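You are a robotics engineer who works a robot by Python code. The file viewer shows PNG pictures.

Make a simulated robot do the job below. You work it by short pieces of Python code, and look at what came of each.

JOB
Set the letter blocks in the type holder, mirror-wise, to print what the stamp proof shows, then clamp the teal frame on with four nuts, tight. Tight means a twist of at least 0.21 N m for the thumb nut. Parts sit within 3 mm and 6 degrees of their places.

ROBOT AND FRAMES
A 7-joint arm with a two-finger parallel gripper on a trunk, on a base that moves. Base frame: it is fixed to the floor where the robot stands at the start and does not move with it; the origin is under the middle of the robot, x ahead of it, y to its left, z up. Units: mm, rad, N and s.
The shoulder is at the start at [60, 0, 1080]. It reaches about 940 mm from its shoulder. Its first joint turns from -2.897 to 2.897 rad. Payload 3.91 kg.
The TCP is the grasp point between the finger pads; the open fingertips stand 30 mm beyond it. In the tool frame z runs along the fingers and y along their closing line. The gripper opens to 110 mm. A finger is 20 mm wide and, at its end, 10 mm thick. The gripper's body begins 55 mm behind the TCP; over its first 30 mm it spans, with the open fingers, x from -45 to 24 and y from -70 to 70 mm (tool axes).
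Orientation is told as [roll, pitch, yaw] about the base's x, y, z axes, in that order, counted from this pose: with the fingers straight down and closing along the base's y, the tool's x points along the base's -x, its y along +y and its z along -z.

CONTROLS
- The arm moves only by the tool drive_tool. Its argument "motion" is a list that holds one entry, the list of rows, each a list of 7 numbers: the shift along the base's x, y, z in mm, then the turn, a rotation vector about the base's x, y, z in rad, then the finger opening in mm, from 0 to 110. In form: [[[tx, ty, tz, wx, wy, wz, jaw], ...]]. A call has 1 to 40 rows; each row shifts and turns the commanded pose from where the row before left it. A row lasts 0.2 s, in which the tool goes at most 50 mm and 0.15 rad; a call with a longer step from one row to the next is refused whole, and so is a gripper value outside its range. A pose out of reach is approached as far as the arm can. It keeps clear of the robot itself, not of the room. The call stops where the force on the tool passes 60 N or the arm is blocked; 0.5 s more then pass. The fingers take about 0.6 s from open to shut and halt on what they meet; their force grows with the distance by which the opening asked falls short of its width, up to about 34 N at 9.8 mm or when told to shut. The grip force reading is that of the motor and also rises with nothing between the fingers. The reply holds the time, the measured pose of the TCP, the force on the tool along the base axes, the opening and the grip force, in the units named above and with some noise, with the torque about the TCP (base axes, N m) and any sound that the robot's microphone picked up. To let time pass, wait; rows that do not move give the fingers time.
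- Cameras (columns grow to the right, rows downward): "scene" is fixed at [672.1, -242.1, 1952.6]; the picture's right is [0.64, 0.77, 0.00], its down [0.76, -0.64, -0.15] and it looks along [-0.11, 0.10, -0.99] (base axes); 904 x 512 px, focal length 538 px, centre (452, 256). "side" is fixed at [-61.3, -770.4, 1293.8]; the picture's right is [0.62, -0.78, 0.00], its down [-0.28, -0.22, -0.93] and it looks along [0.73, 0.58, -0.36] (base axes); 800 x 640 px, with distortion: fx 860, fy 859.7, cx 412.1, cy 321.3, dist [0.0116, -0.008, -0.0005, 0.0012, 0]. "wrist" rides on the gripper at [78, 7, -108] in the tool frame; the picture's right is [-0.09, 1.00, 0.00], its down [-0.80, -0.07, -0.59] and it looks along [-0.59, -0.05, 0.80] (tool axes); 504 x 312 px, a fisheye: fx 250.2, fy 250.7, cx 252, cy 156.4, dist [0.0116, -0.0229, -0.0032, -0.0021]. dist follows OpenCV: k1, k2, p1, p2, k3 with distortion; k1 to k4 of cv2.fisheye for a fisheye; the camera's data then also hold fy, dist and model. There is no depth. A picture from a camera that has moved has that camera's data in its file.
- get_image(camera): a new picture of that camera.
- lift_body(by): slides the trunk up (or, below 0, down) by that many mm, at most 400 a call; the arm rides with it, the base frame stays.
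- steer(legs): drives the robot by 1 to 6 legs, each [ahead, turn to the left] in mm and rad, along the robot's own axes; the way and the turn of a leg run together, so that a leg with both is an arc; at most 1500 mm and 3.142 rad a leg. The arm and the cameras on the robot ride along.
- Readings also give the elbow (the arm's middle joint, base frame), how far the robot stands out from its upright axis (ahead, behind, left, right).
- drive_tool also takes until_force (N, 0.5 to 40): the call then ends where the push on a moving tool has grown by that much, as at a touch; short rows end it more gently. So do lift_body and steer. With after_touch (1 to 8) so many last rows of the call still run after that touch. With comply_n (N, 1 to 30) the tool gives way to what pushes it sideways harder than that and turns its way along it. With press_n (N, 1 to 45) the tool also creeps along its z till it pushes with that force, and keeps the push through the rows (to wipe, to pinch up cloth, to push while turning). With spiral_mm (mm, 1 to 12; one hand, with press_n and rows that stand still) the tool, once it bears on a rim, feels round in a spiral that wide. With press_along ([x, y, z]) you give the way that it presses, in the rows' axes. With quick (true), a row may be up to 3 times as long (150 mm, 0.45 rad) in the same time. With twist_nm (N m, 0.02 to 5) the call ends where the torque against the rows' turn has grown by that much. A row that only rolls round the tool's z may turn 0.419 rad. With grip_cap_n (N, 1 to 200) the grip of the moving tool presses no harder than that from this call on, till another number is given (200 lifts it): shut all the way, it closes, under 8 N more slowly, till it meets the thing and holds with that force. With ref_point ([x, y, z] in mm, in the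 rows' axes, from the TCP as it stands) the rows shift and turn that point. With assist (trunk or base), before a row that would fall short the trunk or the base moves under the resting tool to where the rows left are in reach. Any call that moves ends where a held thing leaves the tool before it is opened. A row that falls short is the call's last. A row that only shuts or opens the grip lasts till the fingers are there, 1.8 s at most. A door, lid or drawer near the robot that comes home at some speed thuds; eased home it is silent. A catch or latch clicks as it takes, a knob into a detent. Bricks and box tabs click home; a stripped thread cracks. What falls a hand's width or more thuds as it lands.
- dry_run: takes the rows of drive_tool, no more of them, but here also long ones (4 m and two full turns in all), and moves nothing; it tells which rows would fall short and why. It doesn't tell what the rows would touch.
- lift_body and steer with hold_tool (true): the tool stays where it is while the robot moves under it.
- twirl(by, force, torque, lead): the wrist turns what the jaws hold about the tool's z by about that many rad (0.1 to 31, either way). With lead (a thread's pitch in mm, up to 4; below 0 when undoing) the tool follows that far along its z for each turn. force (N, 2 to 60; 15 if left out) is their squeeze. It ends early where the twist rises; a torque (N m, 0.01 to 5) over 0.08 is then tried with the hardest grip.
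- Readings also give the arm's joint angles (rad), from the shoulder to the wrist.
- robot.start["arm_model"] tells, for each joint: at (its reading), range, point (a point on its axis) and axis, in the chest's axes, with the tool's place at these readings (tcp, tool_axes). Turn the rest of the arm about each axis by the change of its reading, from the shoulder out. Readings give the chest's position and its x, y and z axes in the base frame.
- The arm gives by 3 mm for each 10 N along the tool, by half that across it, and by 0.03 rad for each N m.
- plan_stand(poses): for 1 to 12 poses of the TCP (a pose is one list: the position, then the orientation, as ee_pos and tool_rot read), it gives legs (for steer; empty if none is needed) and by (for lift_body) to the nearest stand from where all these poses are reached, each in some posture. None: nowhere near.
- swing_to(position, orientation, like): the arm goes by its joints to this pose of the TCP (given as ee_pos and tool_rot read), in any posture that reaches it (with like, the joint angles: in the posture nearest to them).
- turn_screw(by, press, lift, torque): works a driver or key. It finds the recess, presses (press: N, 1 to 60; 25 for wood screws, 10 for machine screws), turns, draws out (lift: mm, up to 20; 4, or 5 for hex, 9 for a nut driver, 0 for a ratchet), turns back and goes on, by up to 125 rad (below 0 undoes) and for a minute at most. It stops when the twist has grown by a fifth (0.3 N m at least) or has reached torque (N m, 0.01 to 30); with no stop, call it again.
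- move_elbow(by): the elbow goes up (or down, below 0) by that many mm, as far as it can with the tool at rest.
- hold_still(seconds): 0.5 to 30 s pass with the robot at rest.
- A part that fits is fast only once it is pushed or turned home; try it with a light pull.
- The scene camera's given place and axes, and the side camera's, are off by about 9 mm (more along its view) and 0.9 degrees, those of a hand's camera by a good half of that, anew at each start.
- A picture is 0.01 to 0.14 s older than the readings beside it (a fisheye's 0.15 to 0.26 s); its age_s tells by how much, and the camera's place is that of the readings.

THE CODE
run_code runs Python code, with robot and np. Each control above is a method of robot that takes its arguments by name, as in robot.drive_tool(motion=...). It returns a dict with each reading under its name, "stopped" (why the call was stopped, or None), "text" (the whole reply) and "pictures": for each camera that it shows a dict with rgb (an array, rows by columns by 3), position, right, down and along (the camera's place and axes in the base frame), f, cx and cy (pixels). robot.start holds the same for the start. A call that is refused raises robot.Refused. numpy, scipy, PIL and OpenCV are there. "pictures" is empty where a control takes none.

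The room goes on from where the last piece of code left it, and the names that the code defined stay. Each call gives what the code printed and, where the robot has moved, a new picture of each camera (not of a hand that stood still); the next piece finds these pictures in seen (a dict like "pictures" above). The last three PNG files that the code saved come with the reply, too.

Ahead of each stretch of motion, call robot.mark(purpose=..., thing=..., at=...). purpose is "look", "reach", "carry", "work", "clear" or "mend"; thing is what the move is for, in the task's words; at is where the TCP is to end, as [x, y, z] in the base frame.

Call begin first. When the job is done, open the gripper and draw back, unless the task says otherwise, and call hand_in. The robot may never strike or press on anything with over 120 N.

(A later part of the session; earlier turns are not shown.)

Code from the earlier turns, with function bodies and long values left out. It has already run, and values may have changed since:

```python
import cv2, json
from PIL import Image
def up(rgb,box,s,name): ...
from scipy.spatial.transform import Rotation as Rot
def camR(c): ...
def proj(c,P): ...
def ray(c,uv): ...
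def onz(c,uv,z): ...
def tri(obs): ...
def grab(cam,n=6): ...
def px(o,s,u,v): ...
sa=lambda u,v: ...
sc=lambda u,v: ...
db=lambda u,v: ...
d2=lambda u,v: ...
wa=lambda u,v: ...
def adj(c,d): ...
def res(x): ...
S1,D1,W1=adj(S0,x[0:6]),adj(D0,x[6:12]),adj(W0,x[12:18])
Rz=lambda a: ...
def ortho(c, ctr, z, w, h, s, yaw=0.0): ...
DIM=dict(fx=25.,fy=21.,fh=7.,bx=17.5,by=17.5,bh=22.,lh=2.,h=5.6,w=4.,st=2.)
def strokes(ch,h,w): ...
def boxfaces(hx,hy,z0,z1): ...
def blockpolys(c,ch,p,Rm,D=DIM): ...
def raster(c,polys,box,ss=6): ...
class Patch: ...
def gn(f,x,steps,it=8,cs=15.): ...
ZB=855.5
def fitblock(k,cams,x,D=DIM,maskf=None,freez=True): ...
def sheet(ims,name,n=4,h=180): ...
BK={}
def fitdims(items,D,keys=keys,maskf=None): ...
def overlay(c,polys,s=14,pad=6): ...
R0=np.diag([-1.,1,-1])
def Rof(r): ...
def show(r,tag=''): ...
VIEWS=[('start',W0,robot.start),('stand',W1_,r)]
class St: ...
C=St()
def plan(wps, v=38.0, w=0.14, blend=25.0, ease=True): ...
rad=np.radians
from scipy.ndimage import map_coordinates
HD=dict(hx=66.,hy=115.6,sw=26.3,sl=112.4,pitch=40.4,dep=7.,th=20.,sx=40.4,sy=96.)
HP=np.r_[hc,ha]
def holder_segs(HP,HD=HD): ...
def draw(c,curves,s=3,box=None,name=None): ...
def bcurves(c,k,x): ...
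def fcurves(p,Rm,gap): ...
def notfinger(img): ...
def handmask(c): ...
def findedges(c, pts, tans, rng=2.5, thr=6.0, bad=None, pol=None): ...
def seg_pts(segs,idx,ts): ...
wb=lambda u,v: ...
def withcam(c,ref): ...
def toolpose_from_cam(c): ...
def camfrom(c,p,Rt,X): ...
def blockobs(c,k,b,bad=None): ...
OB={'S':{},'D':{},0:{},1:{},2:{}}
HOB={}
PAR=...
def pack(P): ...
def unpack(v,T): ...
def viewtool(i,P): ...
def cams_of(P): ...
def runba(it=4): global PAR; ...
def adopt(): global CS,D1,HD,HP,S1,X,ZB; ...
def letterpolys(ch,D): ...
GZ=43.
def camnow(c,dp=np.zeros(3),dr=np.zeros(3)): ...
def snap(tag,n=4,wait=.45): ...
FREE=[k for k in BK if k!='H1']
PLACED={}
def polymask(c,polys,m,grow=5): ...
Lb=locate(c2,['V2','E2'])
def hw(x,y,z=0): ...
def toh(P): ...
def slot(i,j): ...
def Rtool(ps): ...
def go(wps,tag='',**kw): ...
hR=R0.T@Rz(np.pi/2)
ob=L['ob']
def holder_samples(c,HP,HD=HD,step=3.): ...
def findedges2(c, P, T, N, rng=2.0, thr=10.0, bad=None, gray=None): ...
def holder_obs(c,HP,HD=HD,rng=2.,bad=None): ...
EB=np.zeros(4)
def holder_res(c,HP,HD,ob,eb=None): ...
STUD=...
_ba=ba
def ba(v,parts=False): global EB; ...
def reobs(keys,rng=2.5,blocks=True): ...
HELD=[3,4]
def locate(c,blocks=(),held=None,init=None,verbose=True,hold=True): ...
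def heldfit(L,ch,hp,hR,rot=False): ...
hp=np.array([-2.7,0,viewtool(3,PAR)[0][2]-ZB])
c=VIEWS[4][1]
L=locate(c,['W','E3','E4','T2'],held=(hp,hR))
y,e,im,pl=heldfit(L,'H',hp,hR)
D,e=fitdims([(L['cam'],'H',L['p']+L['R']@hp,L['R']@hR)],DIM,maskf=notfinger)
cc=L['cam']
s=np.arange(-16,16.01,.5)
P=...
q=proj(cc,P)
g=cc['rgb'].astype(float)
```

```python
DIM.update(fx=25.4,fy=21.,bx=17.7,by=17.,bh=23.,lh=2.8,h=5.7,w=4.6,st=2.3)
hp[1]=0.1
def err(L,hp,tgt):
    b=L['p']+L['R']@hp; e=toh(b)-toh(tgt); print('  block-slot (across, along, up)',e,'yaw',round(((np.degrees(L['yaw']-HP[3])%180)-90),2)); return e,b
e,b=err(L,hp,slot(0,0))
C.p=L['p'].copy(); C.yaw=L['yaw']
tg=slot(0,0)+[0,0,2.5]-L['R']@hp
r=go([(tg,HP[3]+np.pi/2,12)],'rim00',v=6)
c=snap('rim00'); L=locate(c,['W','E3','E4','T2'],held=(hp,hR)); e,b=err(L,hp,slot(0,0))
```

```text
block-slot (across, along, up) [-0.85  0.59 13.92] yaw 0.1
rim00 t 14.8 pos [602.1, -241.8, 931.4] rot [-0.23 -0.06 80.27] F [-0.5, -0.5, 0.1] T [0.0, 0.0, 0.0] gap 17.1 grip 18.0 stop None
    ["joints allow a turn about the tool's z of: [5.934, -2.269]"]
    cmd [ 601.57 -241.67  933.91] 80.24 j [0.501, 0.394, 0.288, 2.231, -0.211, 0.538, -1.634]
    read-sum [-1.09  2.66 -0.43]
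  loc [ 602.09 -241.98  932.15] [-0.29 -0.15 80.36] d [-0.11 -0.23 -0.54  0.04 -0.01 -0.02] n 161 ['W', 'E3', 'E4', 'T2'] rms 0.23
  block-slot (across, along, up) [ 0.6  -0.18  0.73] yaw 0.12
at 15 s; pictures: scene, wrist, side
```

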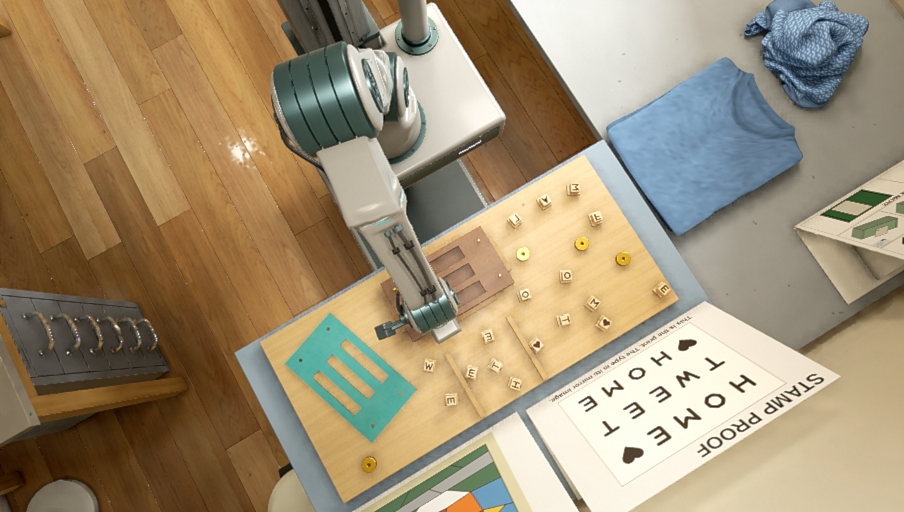

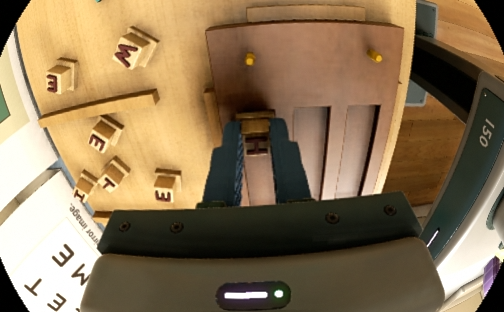

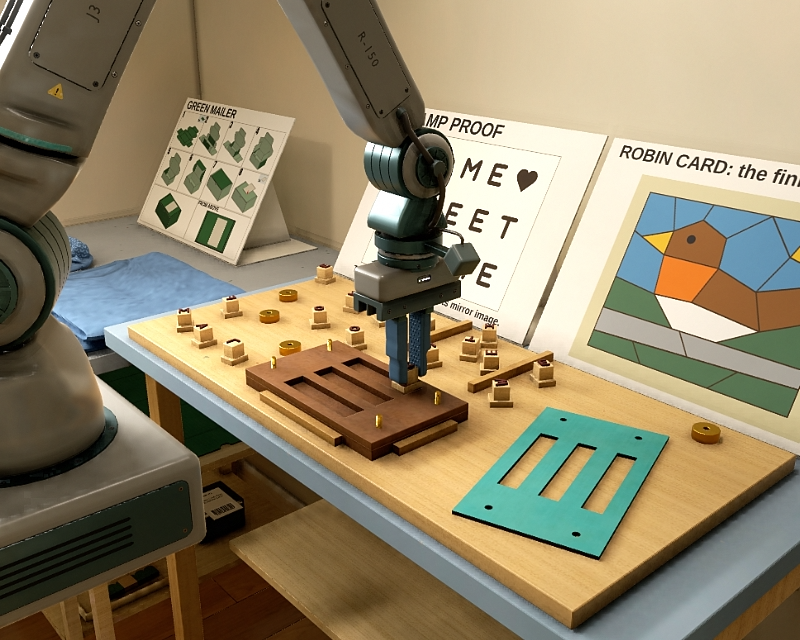

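```python
def rows_do(rows,tag='',**kw):
    rows=[[float(a) for a in q] for q in rows]; r=robot.drive_tool(motion=[rows],**kw); C.r=r; C.jaw=rows[-1][6]; show(r,tag); return r
d=-Rz(HP[3])@[e[0],e[1],0]
z0=r['ee_pos'][2]
r=rows_do([[d[0],d[1],0,0,0,0,12]]+[[0,0,-2,0,0,0,12]]*5,'insert00',until_force=4)
c=snap('in00'); L=locate(c,['W','E3','E4','T2'],held=(hp,hR)); e,b=err(L,hp,slot(0,0)); print(r['ee_pos'][2]-z0)
cur=[[p,q] for k,n,p,q in holder_segs(HP) if k!='floor']
cur+=[np.vstack([V,V[:1]]) for l,V in blockpolys(L['cam'],'H',L['p']+L['R']@hp,L['R']@hR) if l<11]
Image.fromarray(np.hstack([draw(L['cam'],cur,8,(205,80,305,170)),draw(c,[],8,(205,80,305,170))])).save('a.png')
```

```text
insert00 t 16.0 pos [600.3, -243.6, 929.9] rot [-0.23 -0.06 80.27] F [-0.4, 0.9, -0.4] T [0.03, 0.02, -0.02] gap 17.1 grip 17.3 stop stopped in row 4: the force on the tool changed by as much as was asked; the commanded pose now lies on the row's line, as far along as the tool got
    ["joints allow a turn about the tool's z of: [5.934, -2.269]", "stopped in row 4: the force on the tool changed by as much as was asked; the commanded pose now lies on the row's line, as far along as the tool got"]
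  loc [ 600.83 -242.38  930.15] [-0.24 -0.32 80.37] d [ 0.7  -0.31 -0.1   0.01 -0.01 -0.03] n 164 ['W', 'E3', 'E4'] rms 0.25
  block-slot (across, along, up) [-0.61 -0.66 -1.26] yaw 0.13
-1.5
at 16 s; pictures: scene, wrist, side, a.png
```

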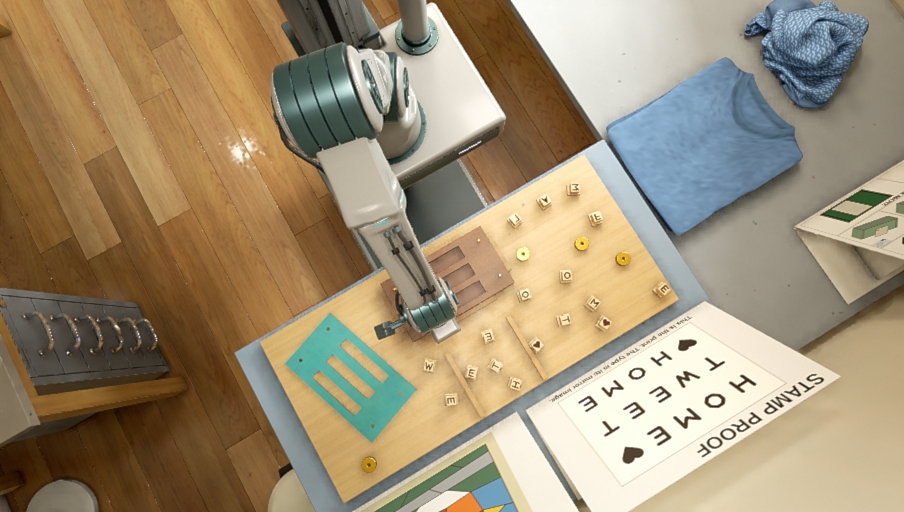

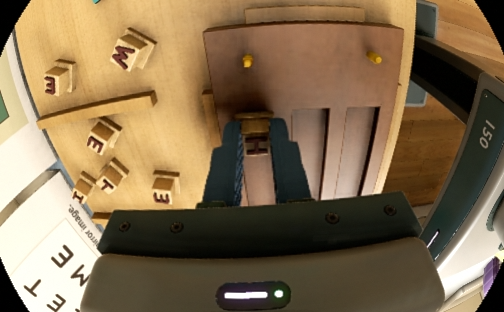

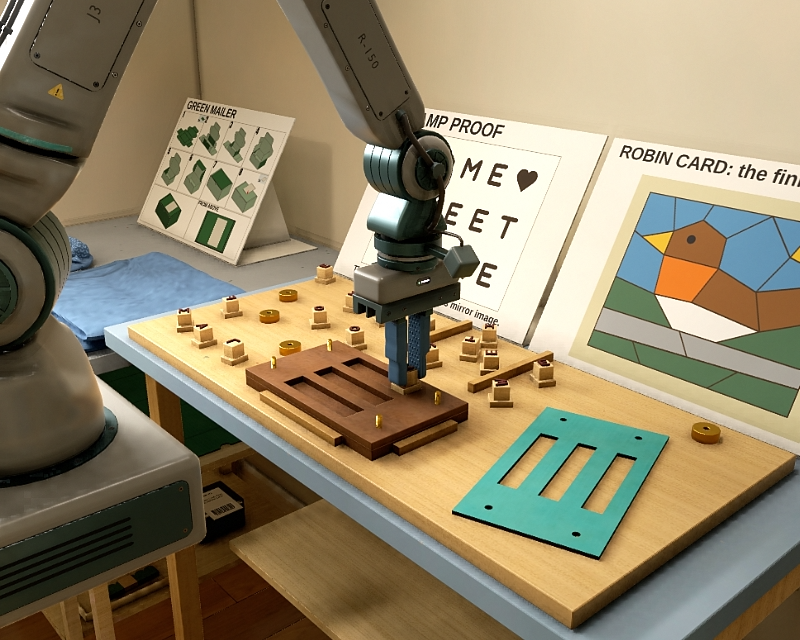

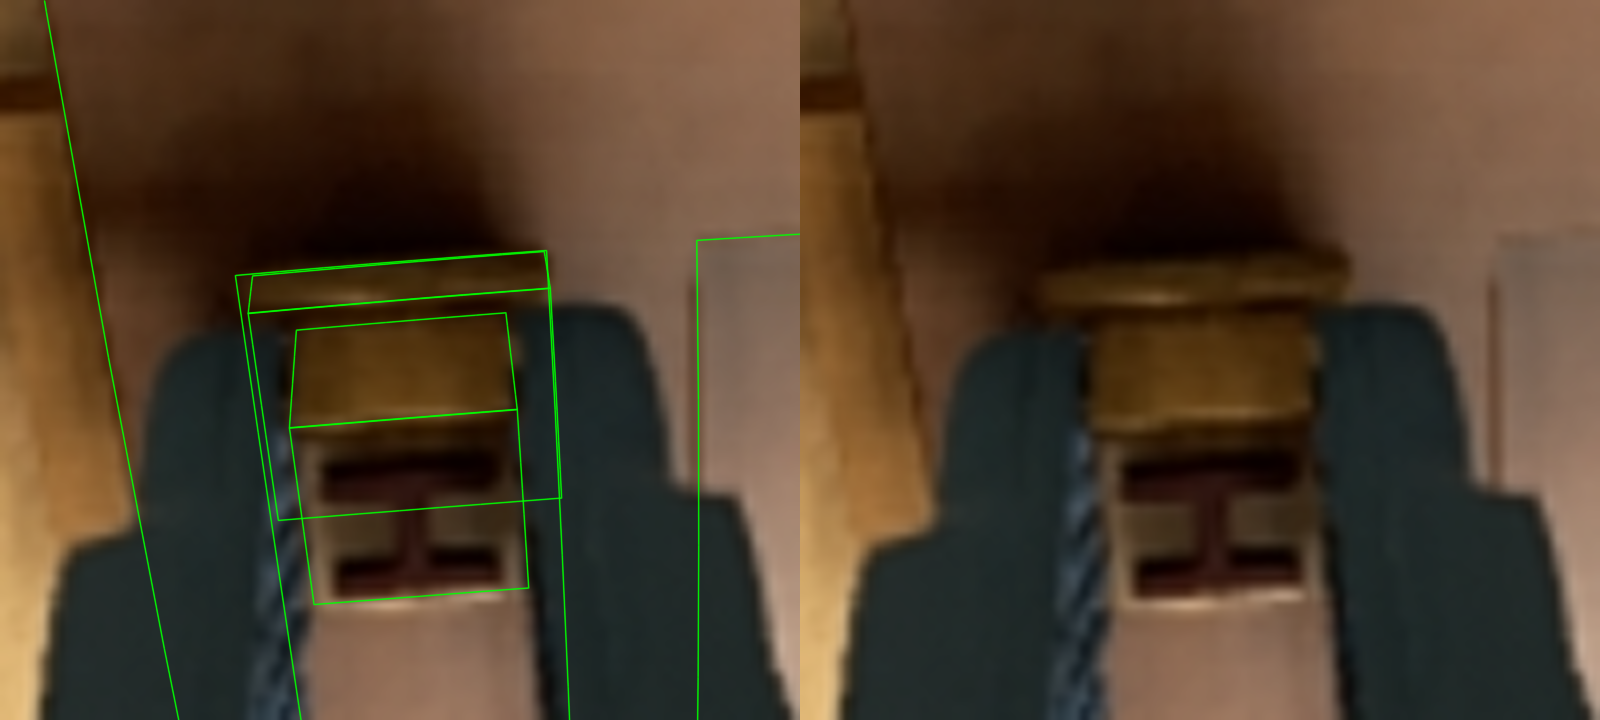

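```python
d=-Rz(HP[3])@[e[0]-.1,e[1]-.4,0]
z0=L['p'][2]
r=rows_do([[d[0],d[1],0.3,0,0,0,12],[0,0,0,0,0,0,12]]+[[0,0,-2,0,0,0,12]]*5,'insert00',until_force=4)
c=snap('in00'); L=locate(c,['W','E3','E4','T2'],held=(hp,hR)); e,b=err(L,hp,slot(0,0)); print(L['p'][2]-z0)
cur=[[p,q] for k,n,p,q in holder_segs(HP) if k!='floor']
cur+=[np.vstack([V,V[:1]]) for l,V in blockpolys(L['cam'],'H',L['p']+L['R']@hp,L['R']@hR) if l<11]
Image.fromarray(np.hstack([draw(L['cam'],cur,8,(205,80,305,170)),draw(c,[],8,(205,80,305,170))])).save('a.png')
```

```text
insert00 t 18.0 pos [600.6, -241.1, 922.2] rot [-0.23  0.06 80.44] F [0.7, 0.7, 1.1] T [0.03, 0.01, -0.01] gap 17.1 grip 18.1 stop stopped in row 7: the force on the tool changed by as much as was asked; the commanded pose now lies on the row's line, as far along as the tool got
    ["joints allow a turn about the tool's z of: [5.934, -2.269]", "stopped in row 7: the force on the tool changed by as much as was asked; the commanded pose now lies on the row's line, as far along as the tool got"]
  loc [ 601.83 -240.65  923.11] [-0.27 -0.24 80.39] d [-1.17 -0.85 -0.94  0.01 -0.02 -0.05] n 163 ['W', 'E3', 'E4'] rms 0.23
  block-slot (across, along, up) [ 0.1   1.16 -8.3 ] yaw 0.14
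-7.039554592894433
at 18 s; pictures: scene, wrist, side, a.png
```

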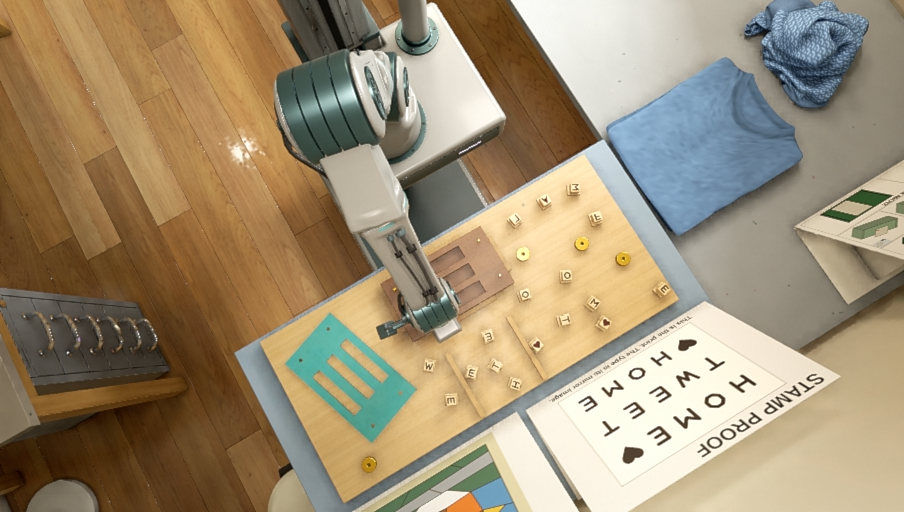

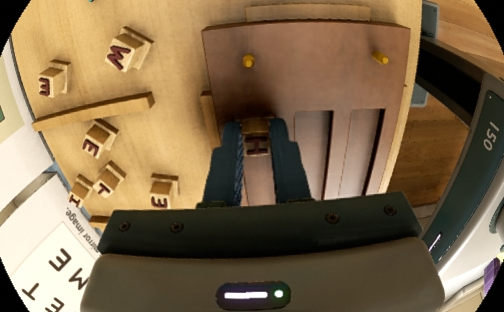

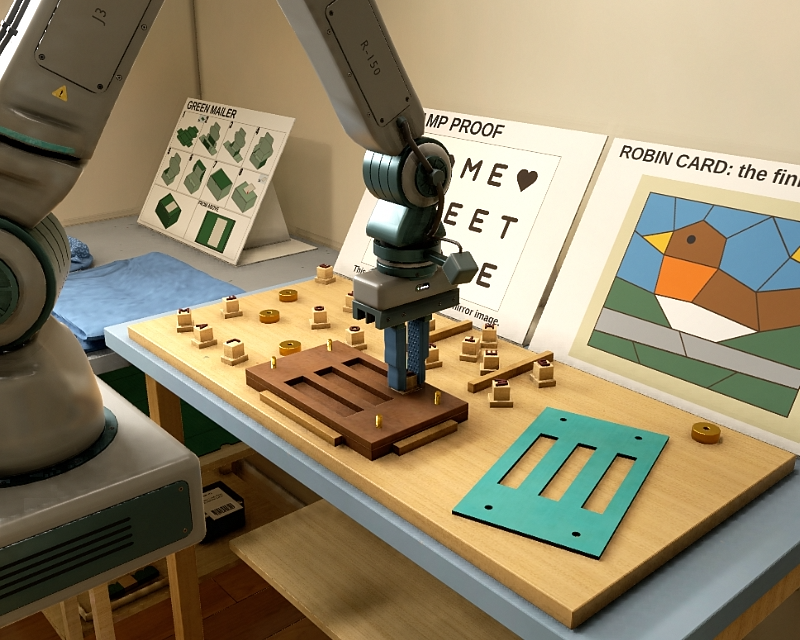

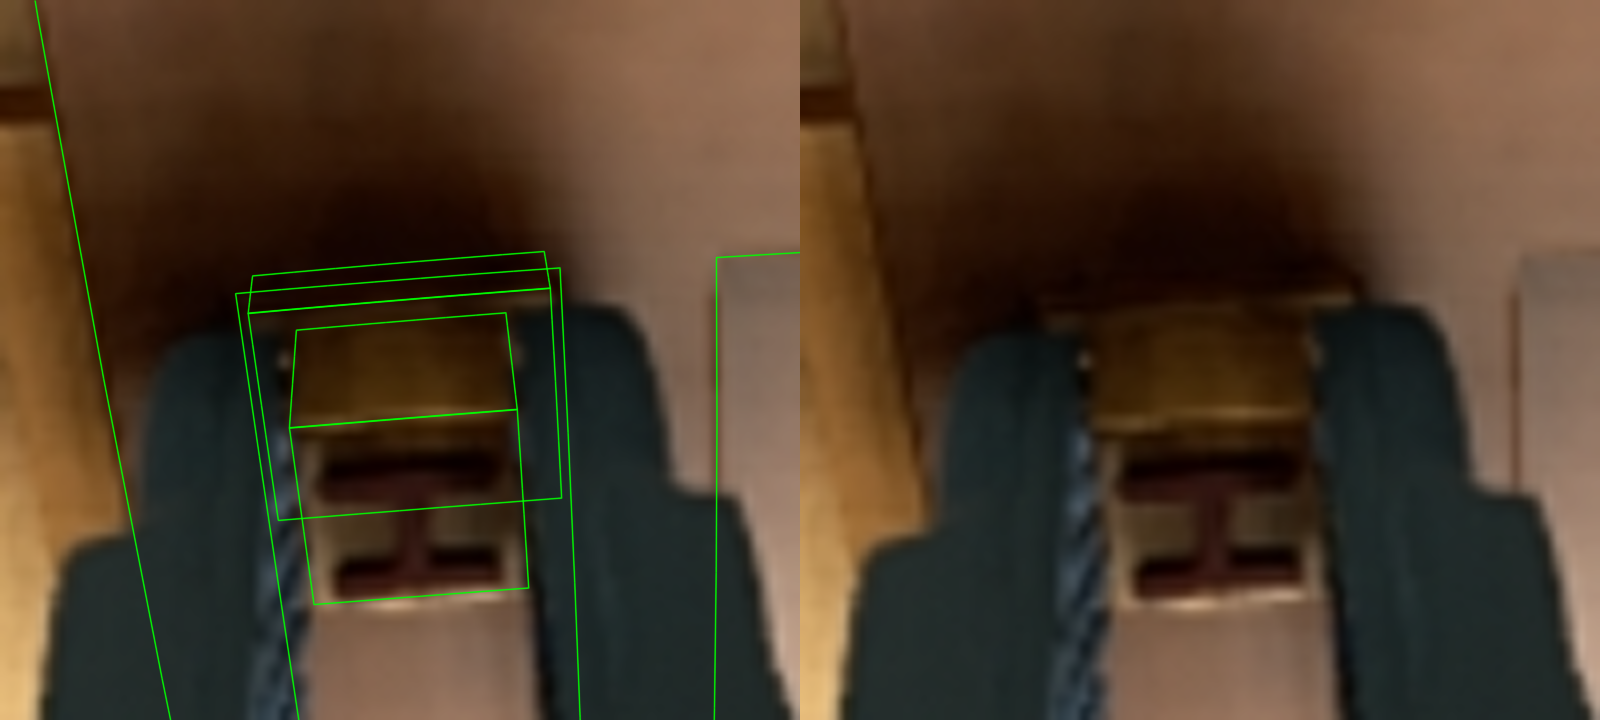

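```python
d=Rz(HP[3])@[0,-1.3,0]
r=rows_do([[d[0],d[1],0,0,0,0,12],[0,0,0,0,0,0,12]],'ease')
c=snap('set00',3); L=locate(c,['W','E3','E4'],held=(hp,hR)); e,b=err(L,hp,slot(0,0))
FLOOR=HP[2]-7
PLACED['H1']=np.r_[b[:2],FLOOR,HP[3]]
robot.mark(purpose='clear',thing='letter block H',at=[float(a) for a in L['p']+[0,0,28]])
C.p=L['p'].copy(); C.yaw=L['yaw']
r=rows_do([[0,0,0,0,0,0,26]],'open')
def wrap(a): return (a+np.pi)%(2*np.pi)-np.pi
def reach(k,psi_deg,name,lift=28):
    b=BK[k]; ps=rad(psi_deg); ps=ps+wrap(2*(b[3]+np.pi/2-ps))/2
    robot.mark(purpose='reach',thing='letter block '+name,at=[float(b[0]),float(b[1]),float(ZB+GZ)])
    z=C.p[2]+lift; hov=np.array([b[0],b[1],ZB+68])
    r=go([((*C.p[:2],z),C.yaw,C.jaw),((*hov[:2],z+2),ps,34),(hov,ps,34)],'hover'+k,v=36,blend=12)
    c=snap('hover'+k); L=locate(c,[q for q in FREE if np.linalg.norm(BK[q][:2]-b[:2])<130])
    best=None
    for dd in ([0,90] if k[0]=='O' else [0]):
        o=fitblock(k,[L['cam']],b+[0,0,0,rad(dd)],freez=False,maskf=notfinger); print('  fit',k,o[0]*[1,1,1,57.3],round(o[1],1),'vs',b*[1,1,1,57.3])
        if dd==0: best=o
    y=best[0]; sheet([overlay(L['cam'],blockpolys(L['cam'],k[0],y[:3],Rz(y[3])))],'a.png',1,450)
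    return L,y
L,y=reach('O1',52,'O')
```

```text
ease t 18.5 pos [601.4, -242.8, 922.3] rot [-0.17 -0.06 80.44] F [-0.6, 0.8, -0.2] T [0.04, 0.01, 0.01] gap 17.1 grip 17.7 stop None
    ["joints allow a turn about the tool's z of: [5.934, -2.269]"]
  loc [ 601.84 -241.03  923.05] [-0.19 -0.2  80.39] d [-0.29  0.65 -1.11  0.02 -0.04 -0.02] n 162 ['W', 'E3', 'E4'] rms 0.23
  block-slot (across, along, up) [ 0.12  0.75 -8.36] yaw 0.15
open t 19.1 pos [601.7, -242.9, 922.2] rot [-0.06 -0.23 80.1 ] F [-0.1, -0.4, -0.7] T [-0.02, -0.03, 0.02] gap 26.0 grip 0.1 stop None
    ['mean force: [-0.32, 0.82, 0.44]', "joints allow a turn about the tool's z of: [5.934, -2.269]"]
hoverO1 t 21.7 pos [709.3, -3.8, 938.3] rot [ 0.    0.11 51.85] F [1.0, -0.2, -0.1] T [0.02, -0.02, -0.05] gap 34.5 grip 0.0 stop None
    ["joints allow a turn about the tool's z of: [4.712, -3.142]"]
    cmd [710.67  -1.63 936.75] 52.03 j [-0.166, 0.52, 0.225, 1.958, -0.18, 0.682, -0.579]
    read-sum [-2.72  1.26 -7.23]
  loc [710.86  -3.   938.44] [-0.01  0.02 51.76] d [-0.32  1.41 -0.69  0.06  0.01 -0.  ] n 0 ['T1', 'O1'] rms 0.24
  fit O1 [710.61  -1.62 868.75 144.5 ] 14.9 vs [710.67  -1.63 868.75 142.04]
  fit O1 [711.03  -1.3  868.75 231.26] 16.7 vs [710.67  -1.63 868.75 142.04]
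at 22 s; pictures: scene, wrist, side, a.png
```

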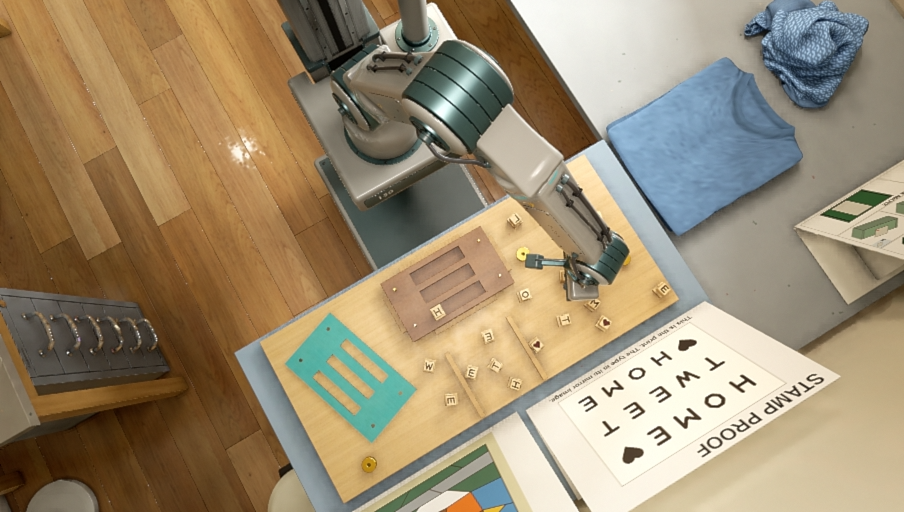

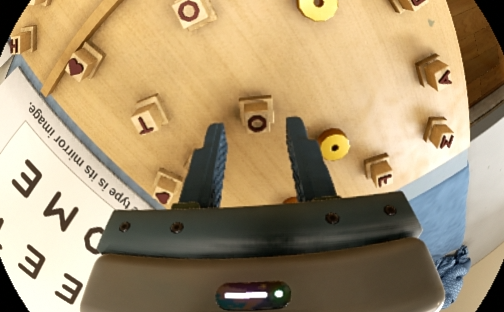

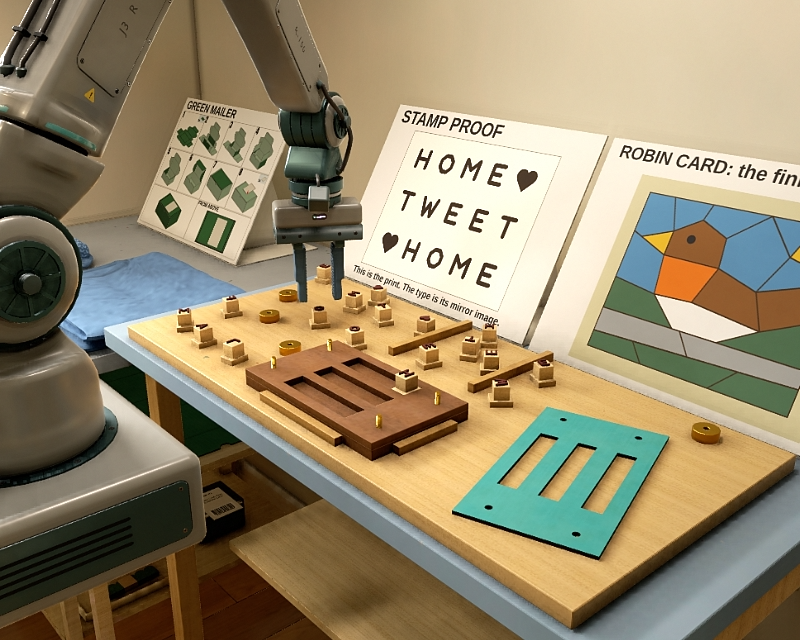

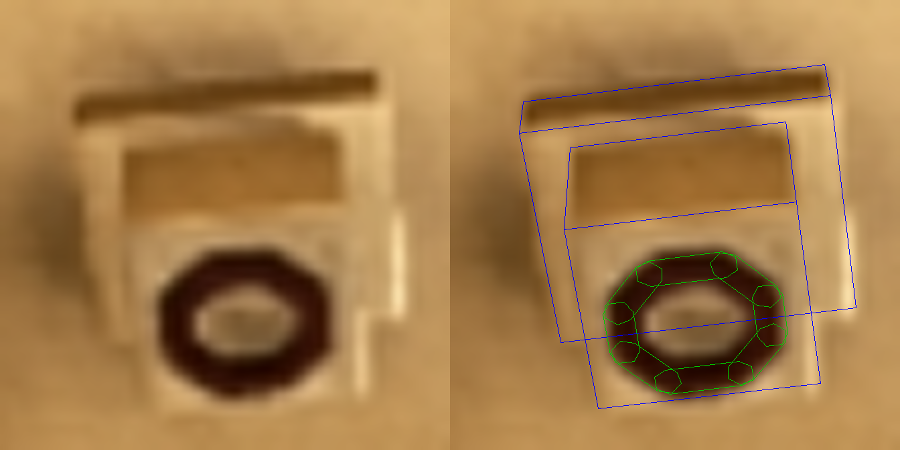

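```python
def checkplaced(ks=None):
    s=withcam(grab('scene',4),S1); d=withcam(grab('side',4),D1); ims=[]
    for k in ks or PLACED:
        y,e,im=fitblock(k,[s,d],PLACED[k],freez=True); ims+=im
        print(k,toh(y[:3]),round(np.degrees(wrap(y[3]-HP[3])),1),round(e,1),'thought',toh(PLACED[k][:3]))
    return ims
ims=checkplaced()
def grasp(k,L,y,dz=0):
    ps=L['yaw']+wrap(2*((y[3]+BK[k][3])/2+np.pi/2-L['yaw']))/2
    C.p=L['p'].copy(); C.yaw=L['yaw']; tg=np.r_[y[:2],ZB+GZ+dz]
    go([((*tg[:2],tg[2]+16),ps,34),(tg,ps,34)],'down'+k,v=12,blend=6)
    r=rows_do([[0,0,0,0,0,0,12]],'grip'); FREE.remove(k)
    c=snap('held'+k,3); Lg=locate(c,[q for q in FREE if np.linalg.norm(BK[q][:2]-y[:2])<130])
    hR=R0.T@Rz(np.pi/2 if np.cos(y[3]-Lg['yaw']-np.pi/2)>0 else -np.pi/2)
    hp=np.array([0,0,Lg['p'][2]-ZB-ZFIX]); hp[:2]=(Lg['R'].T@(y[:3]-Lg['p']))[:2]*[1,0]
    yy,e,im,pl=heldfit(Lg,k[0],hp,hR); hp[:2]=yy; print('  in hand',hp,round(e,1))
    return Lg,hp,hR
ZFIX=1.2
def carry(k,Lg,hp,hR,i,j,dY=0.,up_=7.,psi=None):
    ps=HP[3]-np.arctan2((R0@hR)[1,0],(R0@hR)[0,0]); ps=wrap(ps) if psi is None else rad(psi)+wrap(ps-rad(psi))
    tgt=slot(i,j)+Rz(HP[3])@[0,dY,0]; tg=tgt+[0,0,up_]-Rtool(ps)@hp
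    robot.mark(purpose='carry',thing='letter block '+{'V':'heart'}.get(k[0],k[0]),at=[float(a) for a in tg-[0,0,up_+7]])
    C.p=Lg['p'].copy(); C.yaw=Lg['yaw']; zt=HP[2]+28+hp[2]
    go([((*C.p[:2],zt),C.yaw,12),((*tg[:2],zt),ps,12),(tg+[0,0,6],ps,12),(tg+[0,0,5.99],ps,12)][:3],'over'+k,v=34,blend=14) if False else None
    rows,end=plan([((*C.p[:2],zt),C.yaw,12),((*tg[:2],zt),ps,12),(tg+[0,0,7],ps,12)],v=34,blend=12)
    rows+=[[0,0,-3,0,0,0,12],[0,0,-2,0,0,0,12],[0,0,-2,0,0,0,12]]
    r=rows_do(rows,'over'+k)
    return look(k,hp,hR,tgt,refit=True)
def look(k,hp,hR,tgt,refit=False,pic=True):
    c=snap('over'+k,3); L=locate(c,[q for q in FREE if np.linalg.norm(BK[q][:2]-HP[:2])<230],held=(hp,hR))
    if refit:
        yy,e,im,pl=heldfit(L,k[0],hp,hR); print('  in hand',yy,round(e,1)); hp[0]=yy[0]; hp[1]=.5*yy[1]+.5*.1
    e,b=err(L,hp,tgt); L['err']=e; L['b']=b; L['tgt']=tgt
    if pic:
        cur=[[p,q] for kk,n,p,q in holder_segs(HP) if kk!='floor']
        cur+=[np.vstack([V,V[:1]]) for l,V in blockpolys(L['cam'],'H',L['p']+L['R']@hp,L['R']@hR) if l<11]
        for q,bb in PLACED.items(): cur+=bcurves(L['cam'],q,bb)
        Image.fromarray(np.hstack([draw(L['cam'],cur,6,(195,55,315,185)),draw(c,[],6,(195,55,315,185))])).save('a.png')
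    return L
Lg,hp,hR=grasp('O1',L,y)
L=carry('O1',Lg,hp,hR,0,1,dY=2.)
sheet(ims,'b.png',2,200)
```

```text
H1 [ 40.44 -44.6   -6.78] -0.3 16.9 thought [ 39.98 -43.25  -7.  ]
downO1 t 22.9 pos [711.4, -1.7, 908.8] rot [ 0.    0.23 53.11] F [0.4, 0.6, 0.6] T [-0.02, -0.01, 0.02] gap 34.5 grip 0.0 stop None
    ["joints allow a turn about the tool's z of: [4.712, -3.142]"]
    cmd [710.61  -1.62 911.75] 53.26 j [-0.178, 0.579, 0.215, 1.963, -0.206, 0.621, -0.579]
    read-sum [ -0.36   1.97 -10.04]
grip t 23.5 pos [711.5, -1.7, 908.8] rot [ 0.    0.23 53.11] F [-0.6, 0.3, -0.1] T [0.0, -0.03, 0.03] gap 17.1 grip 16.0 stop None
    ['mean force: [-0.17, -0.02, -0.07]', "joints allow a turn about the tool's z of: [4.712, -3.142]"]
  loc [711.74  -2.22 908.99] [-0.01  0.03 53.09] d [-1.1  -0.04 -0.92  0.05  0.   -0.  ] n 0 ['T1'] rms 0.12
  in hand [ 0.42  0.5  39.04] 15.1
overO1 t 29.0 pos [602.5, -216.7, 935.3] rot [ -0.17   0.06 -99.81] F [-0.2, 0.2, -0.4] T [0.02, -0.01, 0.01] gap 17.1 grip 16.4 stop None
    ["joints allow a turn about the tool's z of: [2.618, -5.411]"]
  loc [ 602.13 -217.21  935.91] [ -0.21  -0.05 -99.76] d [ 0.74 -0.06  1.21  0.03  0.09  0.03] n 158 ['T2', 'E2', 'E3'] rms 0.33
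  in hand [ 0.16 -0.06] 16.7
  block-slot (across, along, up) [-3.79 -2.13  8.77] yaw -0.01
at 29 s; pictures: scene, wrist, side, a.png, b.png
```

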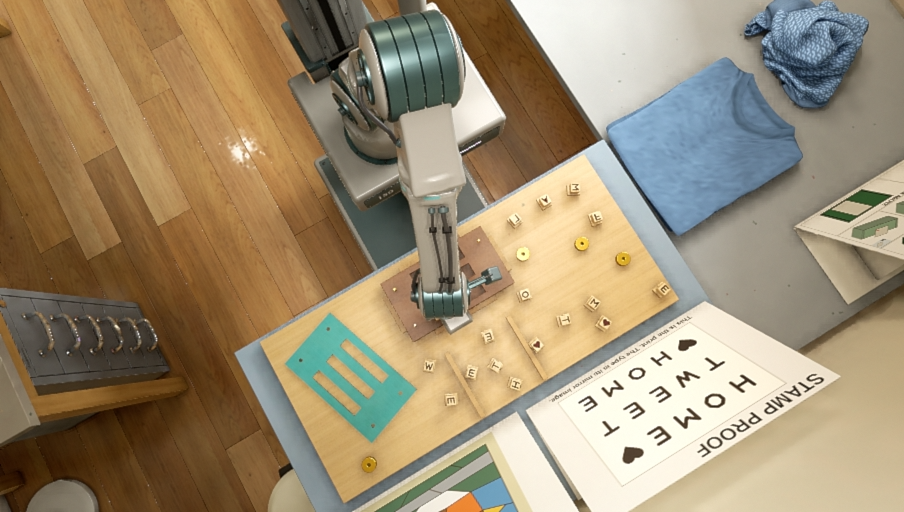

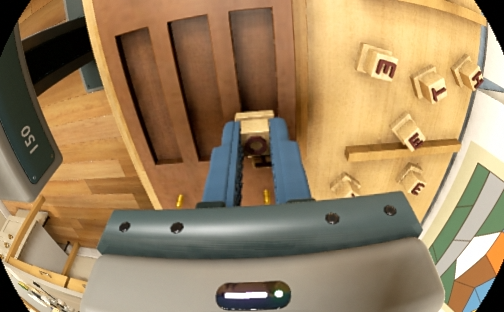

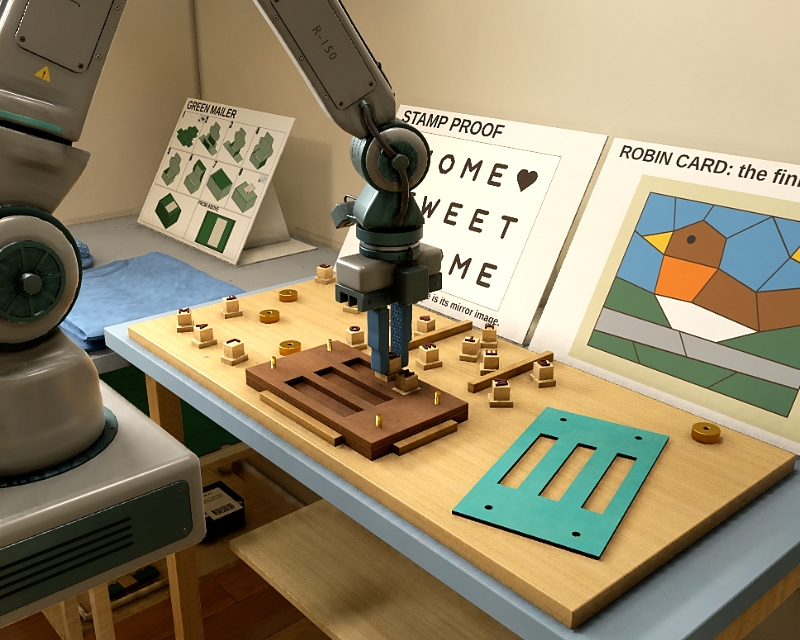

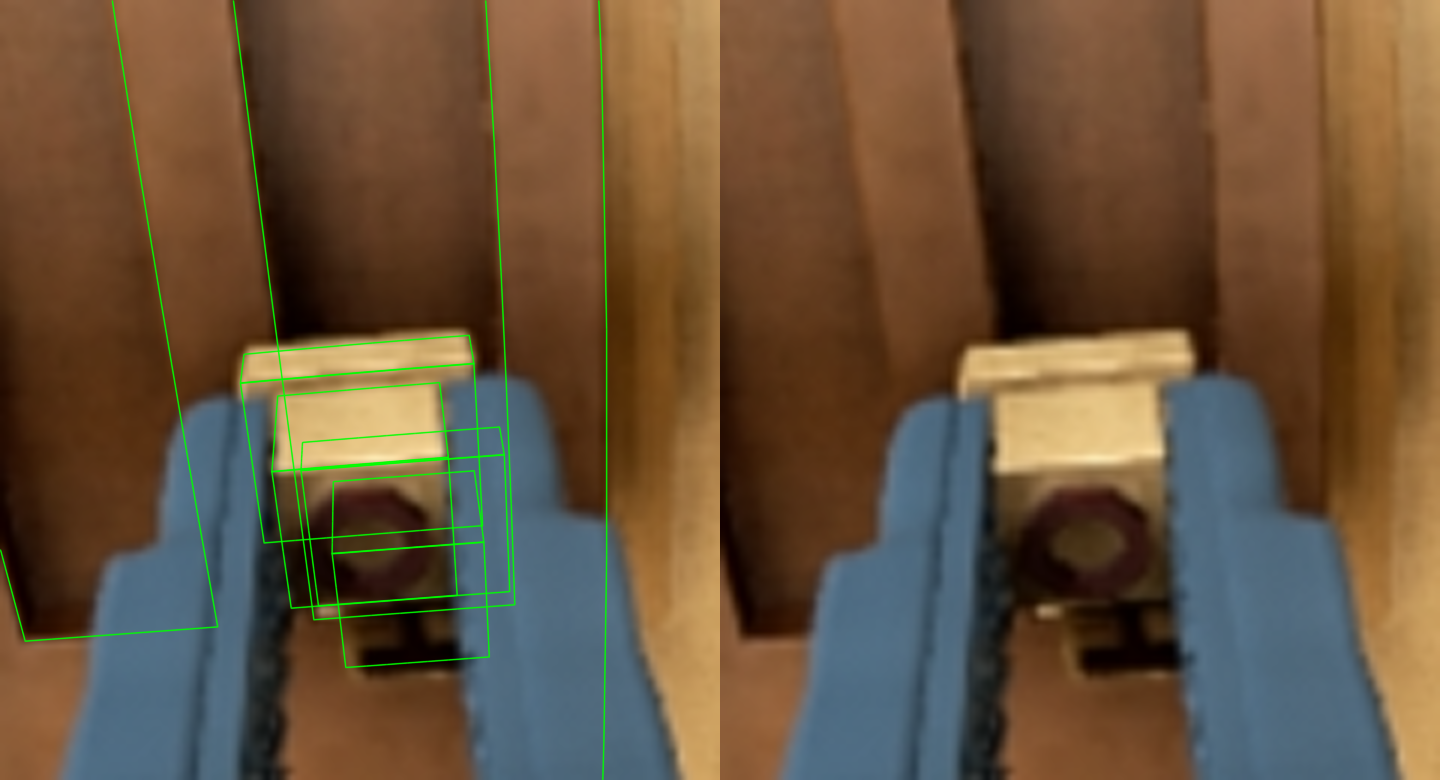

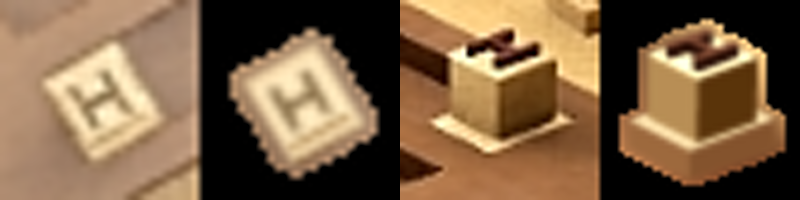

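```python
PLACED['H1'][:2]=hw(40.2,-44.5)[:2]
XB=0.6
def look(k,hp,hR,tgt,refit=False,pic=True):
    c=snap('over'+k,3); L=locate(c,[q for q in FREE if np.linalg.norm(BK[q][:2]-HP[:2])<230],held=(hp,hR))
    if refit:
        yy,e,im,pl=heldfit(L,k[0],hp,hR); print('  in hand',yy,round(e,1)); hp[0]=yy[0]+XB; hp[1]=.3*yy[1]+.7*.05
    e,b=err(L,hp,tgt); L['err']=e; L['b']=b; L['tgt']=tgt
    if pic:
        cur=[[p,q] for kk,n,p,q in holder_segs(HP) if kk!='floor']
        cur+=[np.vstack([V,V[:1]]) for l,V in blockpolys(L['cam'],'H',L['p']+L['R']@hp,L['R']@hR) if l<11]
        Image.fromarray(np.hstack([draw(L['cam'],cur,5,(195,55,315,185)),draw(c,[],5,(195,55,315,185))])).save('a.png')
    return L
def yawerr(L): return wrap(2*(L['yaw']-HP[3]-np.pi/2))/2
def lower(k,L,hp,hR,tgt,up_=2.8):
    d=tgt+[0,0,up_]-(L['p']+L['R']@hp); dy=-yawerr(L); dy=dy if abs(dy)>.004 else 0
    r=rows_do([[d[0]*.6,d[1]*.6,d[2]*.3,0,0,dy,12],[d[0]*.4,d[1]*.4,d[2]*.35,0,0,0,12],[0,0,d[2]*.35,0,0,0,12]],'rim'+k)
    return look(k,hp,hR,tgt)
def insert(k,L,hp,hR,tgt):
    e=toh(L['p']+L['R']@hp)-toh(tgt); e0=[-e[0]*.85 if abs(e[0])>.2 else 0,-e[1]*.8 if abs(e[1])>.4 else 0,0]; d=Rz(HP[3])@e0
    n=int(np.ceil((e[2]+7+3)/2)); pre=[[d[0],d[1],0.2 if e[2]<.6 else -.3,0,0,0,12]] if np.any(d) else []
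    r=rows_do(pre+[[0,0,-2,0,0,0,12]]*n,'insert'+k,until_force=4)
    return look(k,hp,hR,tgt)
hp[0]+=XB
tgt=hw(HD['pitch'],-21.4)
L=lower('O1',L,hp,hR,tgt)
if abs(L['err'][0])<1.5 and abs(L['err'][1])<1.5: L=insert('O1',L,hp,hR,tgt)
```

```text
rimO1 t 30.0 pos [606.4, -219.2, 929.5] rot [ -0.17   0.06 -99.81] F [0.0, -0.8, -0.9] T [-0.01, 0.02, 0.03] gap 17.1 grip 15.6 stop None
    ["joints allow a turn about the tool's z of: [2.618, -5.411]"]
  loc [ 606.66 -218.53  930.36] [ -0.3   -0.17 -99.71] d [-0.03  0.08  0.34  0.06  0.1   0.1 ] n 180 ['T2', 'E2', 'E3'] rms 0.28
  block-slot (across, along, up) [ 0.84 -0.75  3.22] yaw 0.04
insertO1 t 31.2 pos [606.6, -216.5, 927.3] rot [ -0.17   0.06 -99.69] F [0.6, -0.5, -0.2] T [0.02, 0.0, 0.0] gap 17.1 grip 15.6 stop stopped in row 4: the force on the tool changed by as much as was asked; the commanded pose now lies on the row's line, as far along as the tool got
    ["joints allow a turn about the tool's z of: [2.618, -5.411]", "stopped in row 4: the force on the tool changed by as much as was asked; the commanded pose now lies on the row's line, as far along as the tool got"]
  loc [ 606.58 -216.74  927.71] [ -0.34  -0.1  -99.67] d [0.13 0.17 0.14 0.01 0.06 0.  ] n 179 ['T2', 'E2', 'E3'] rms 0.25
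  block-slot (across, along, up) [0.43 1.05 0.57] yaw 0.08
at 31 s; pictures: scene, wrist, side, a.png
```

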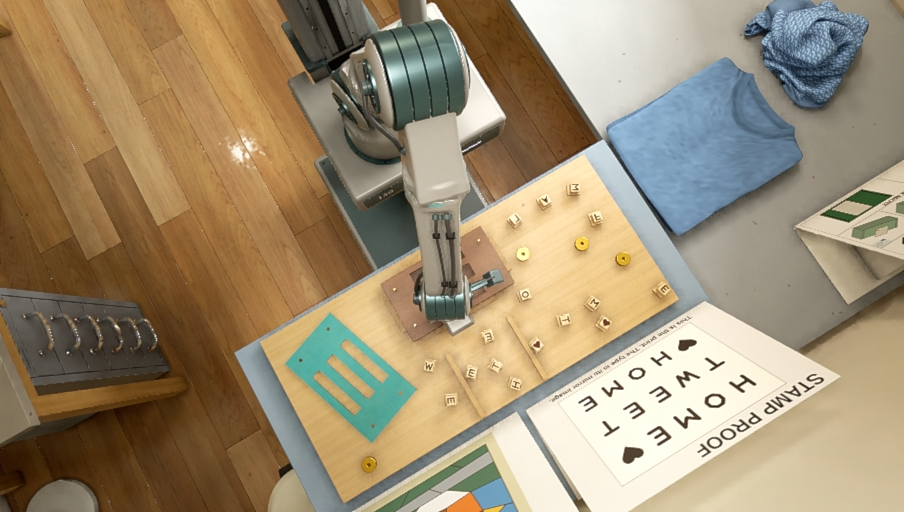

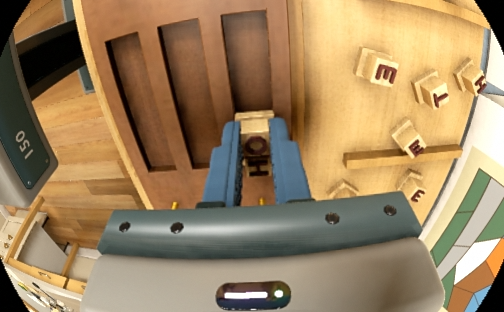

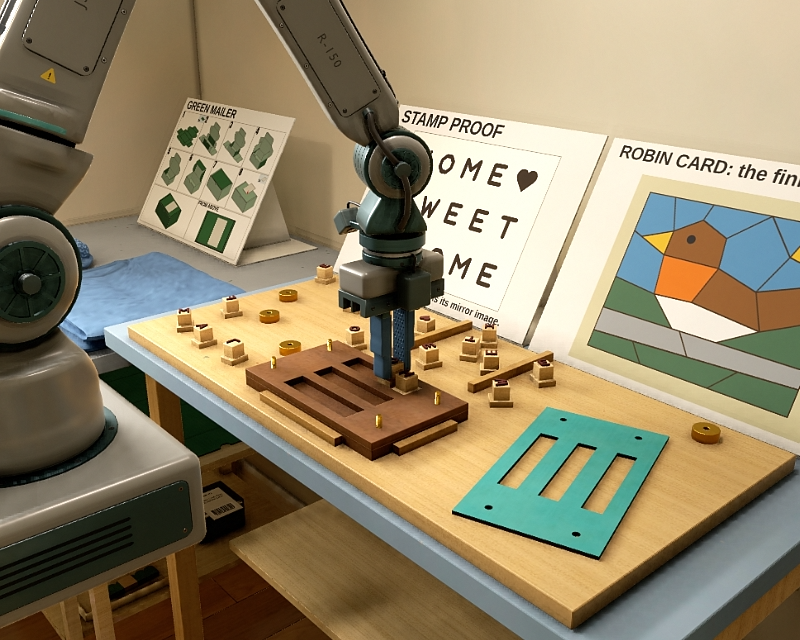

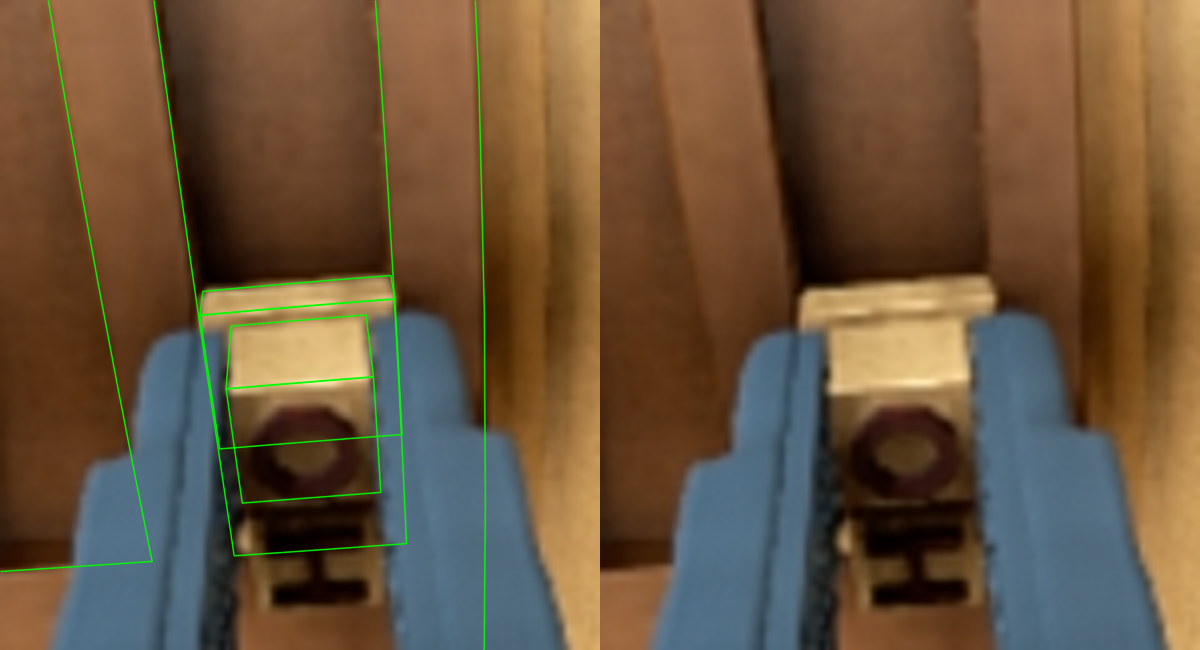

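```python
c=dict(L['cam']); c['rgb']=grab('wrist',10)['rgb']
b=L['b']; bh=toh(b); print(bh)
ims=[]
for z in (0.3,7,23):
    o=ortho(c,hw(HD['pitch'],bh[1]+4),HP[2]+z,44,40,14,yaw=HP[3]+np.pi/2).copy()
    for xx in (-13.45,0,13.45): cv2.line(o,(int((22+xx)*14),0),(int((22+xx)*14),60),(0,255,0),1); cv2.line(o,(int((22+xx)*14),500),(int((22+xx)*14),560),(0,255,0),1)
    ims.append(o)
Image.fromarray(np.hstack(ims)).save('a.png')
g=c['rgb'].astype(float)@[.3,.59,.11]
import matplotlib; matplotlib.use('Agg'); import matplotlib.pyplot as plt
fig,ax=plt.subplots(2,1,figsize=(14,9)); s=np.arange(-20,20,.1)
def prof(y,z): q=proj(c,np.array([hw(HD['pitch']+a,y,z) for a in s])); return map_coordinates(g,[q[:,1],q[:,0]],order=3)
for y0 in (15,30,45): ax[0].plot(s,np.mean([prof(bh[1]+y0+t,0) for t in range(14)],0),label=str(y0))
ax[1].plot(s,np.mean([prof(bh[1]+10.5,z) for z in (2,3,4,5)],0)); ax[1].plot(s,np.mean([prof(bh[1]+8.5,z) for z in range(12,21)],0))
for a in ax: a.grid(); a.set_xticks(range(-20,21))
plt.tight_layout(); plt.savefig('b.png'); plt.close()
```

```text
[ 40.29 -20.35   0.57]
Traceback (most recent call last):
  File "code31", line 11, in <module>
    import matplotlib; matplotlib.use('Agg'); import matplotlib.pyplot as plt
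    ^^^^^^^^^^^^^^^^^
ModuleNotFoundError: No module named 'matplotlib'
at 31 s; pictures: a.png
```

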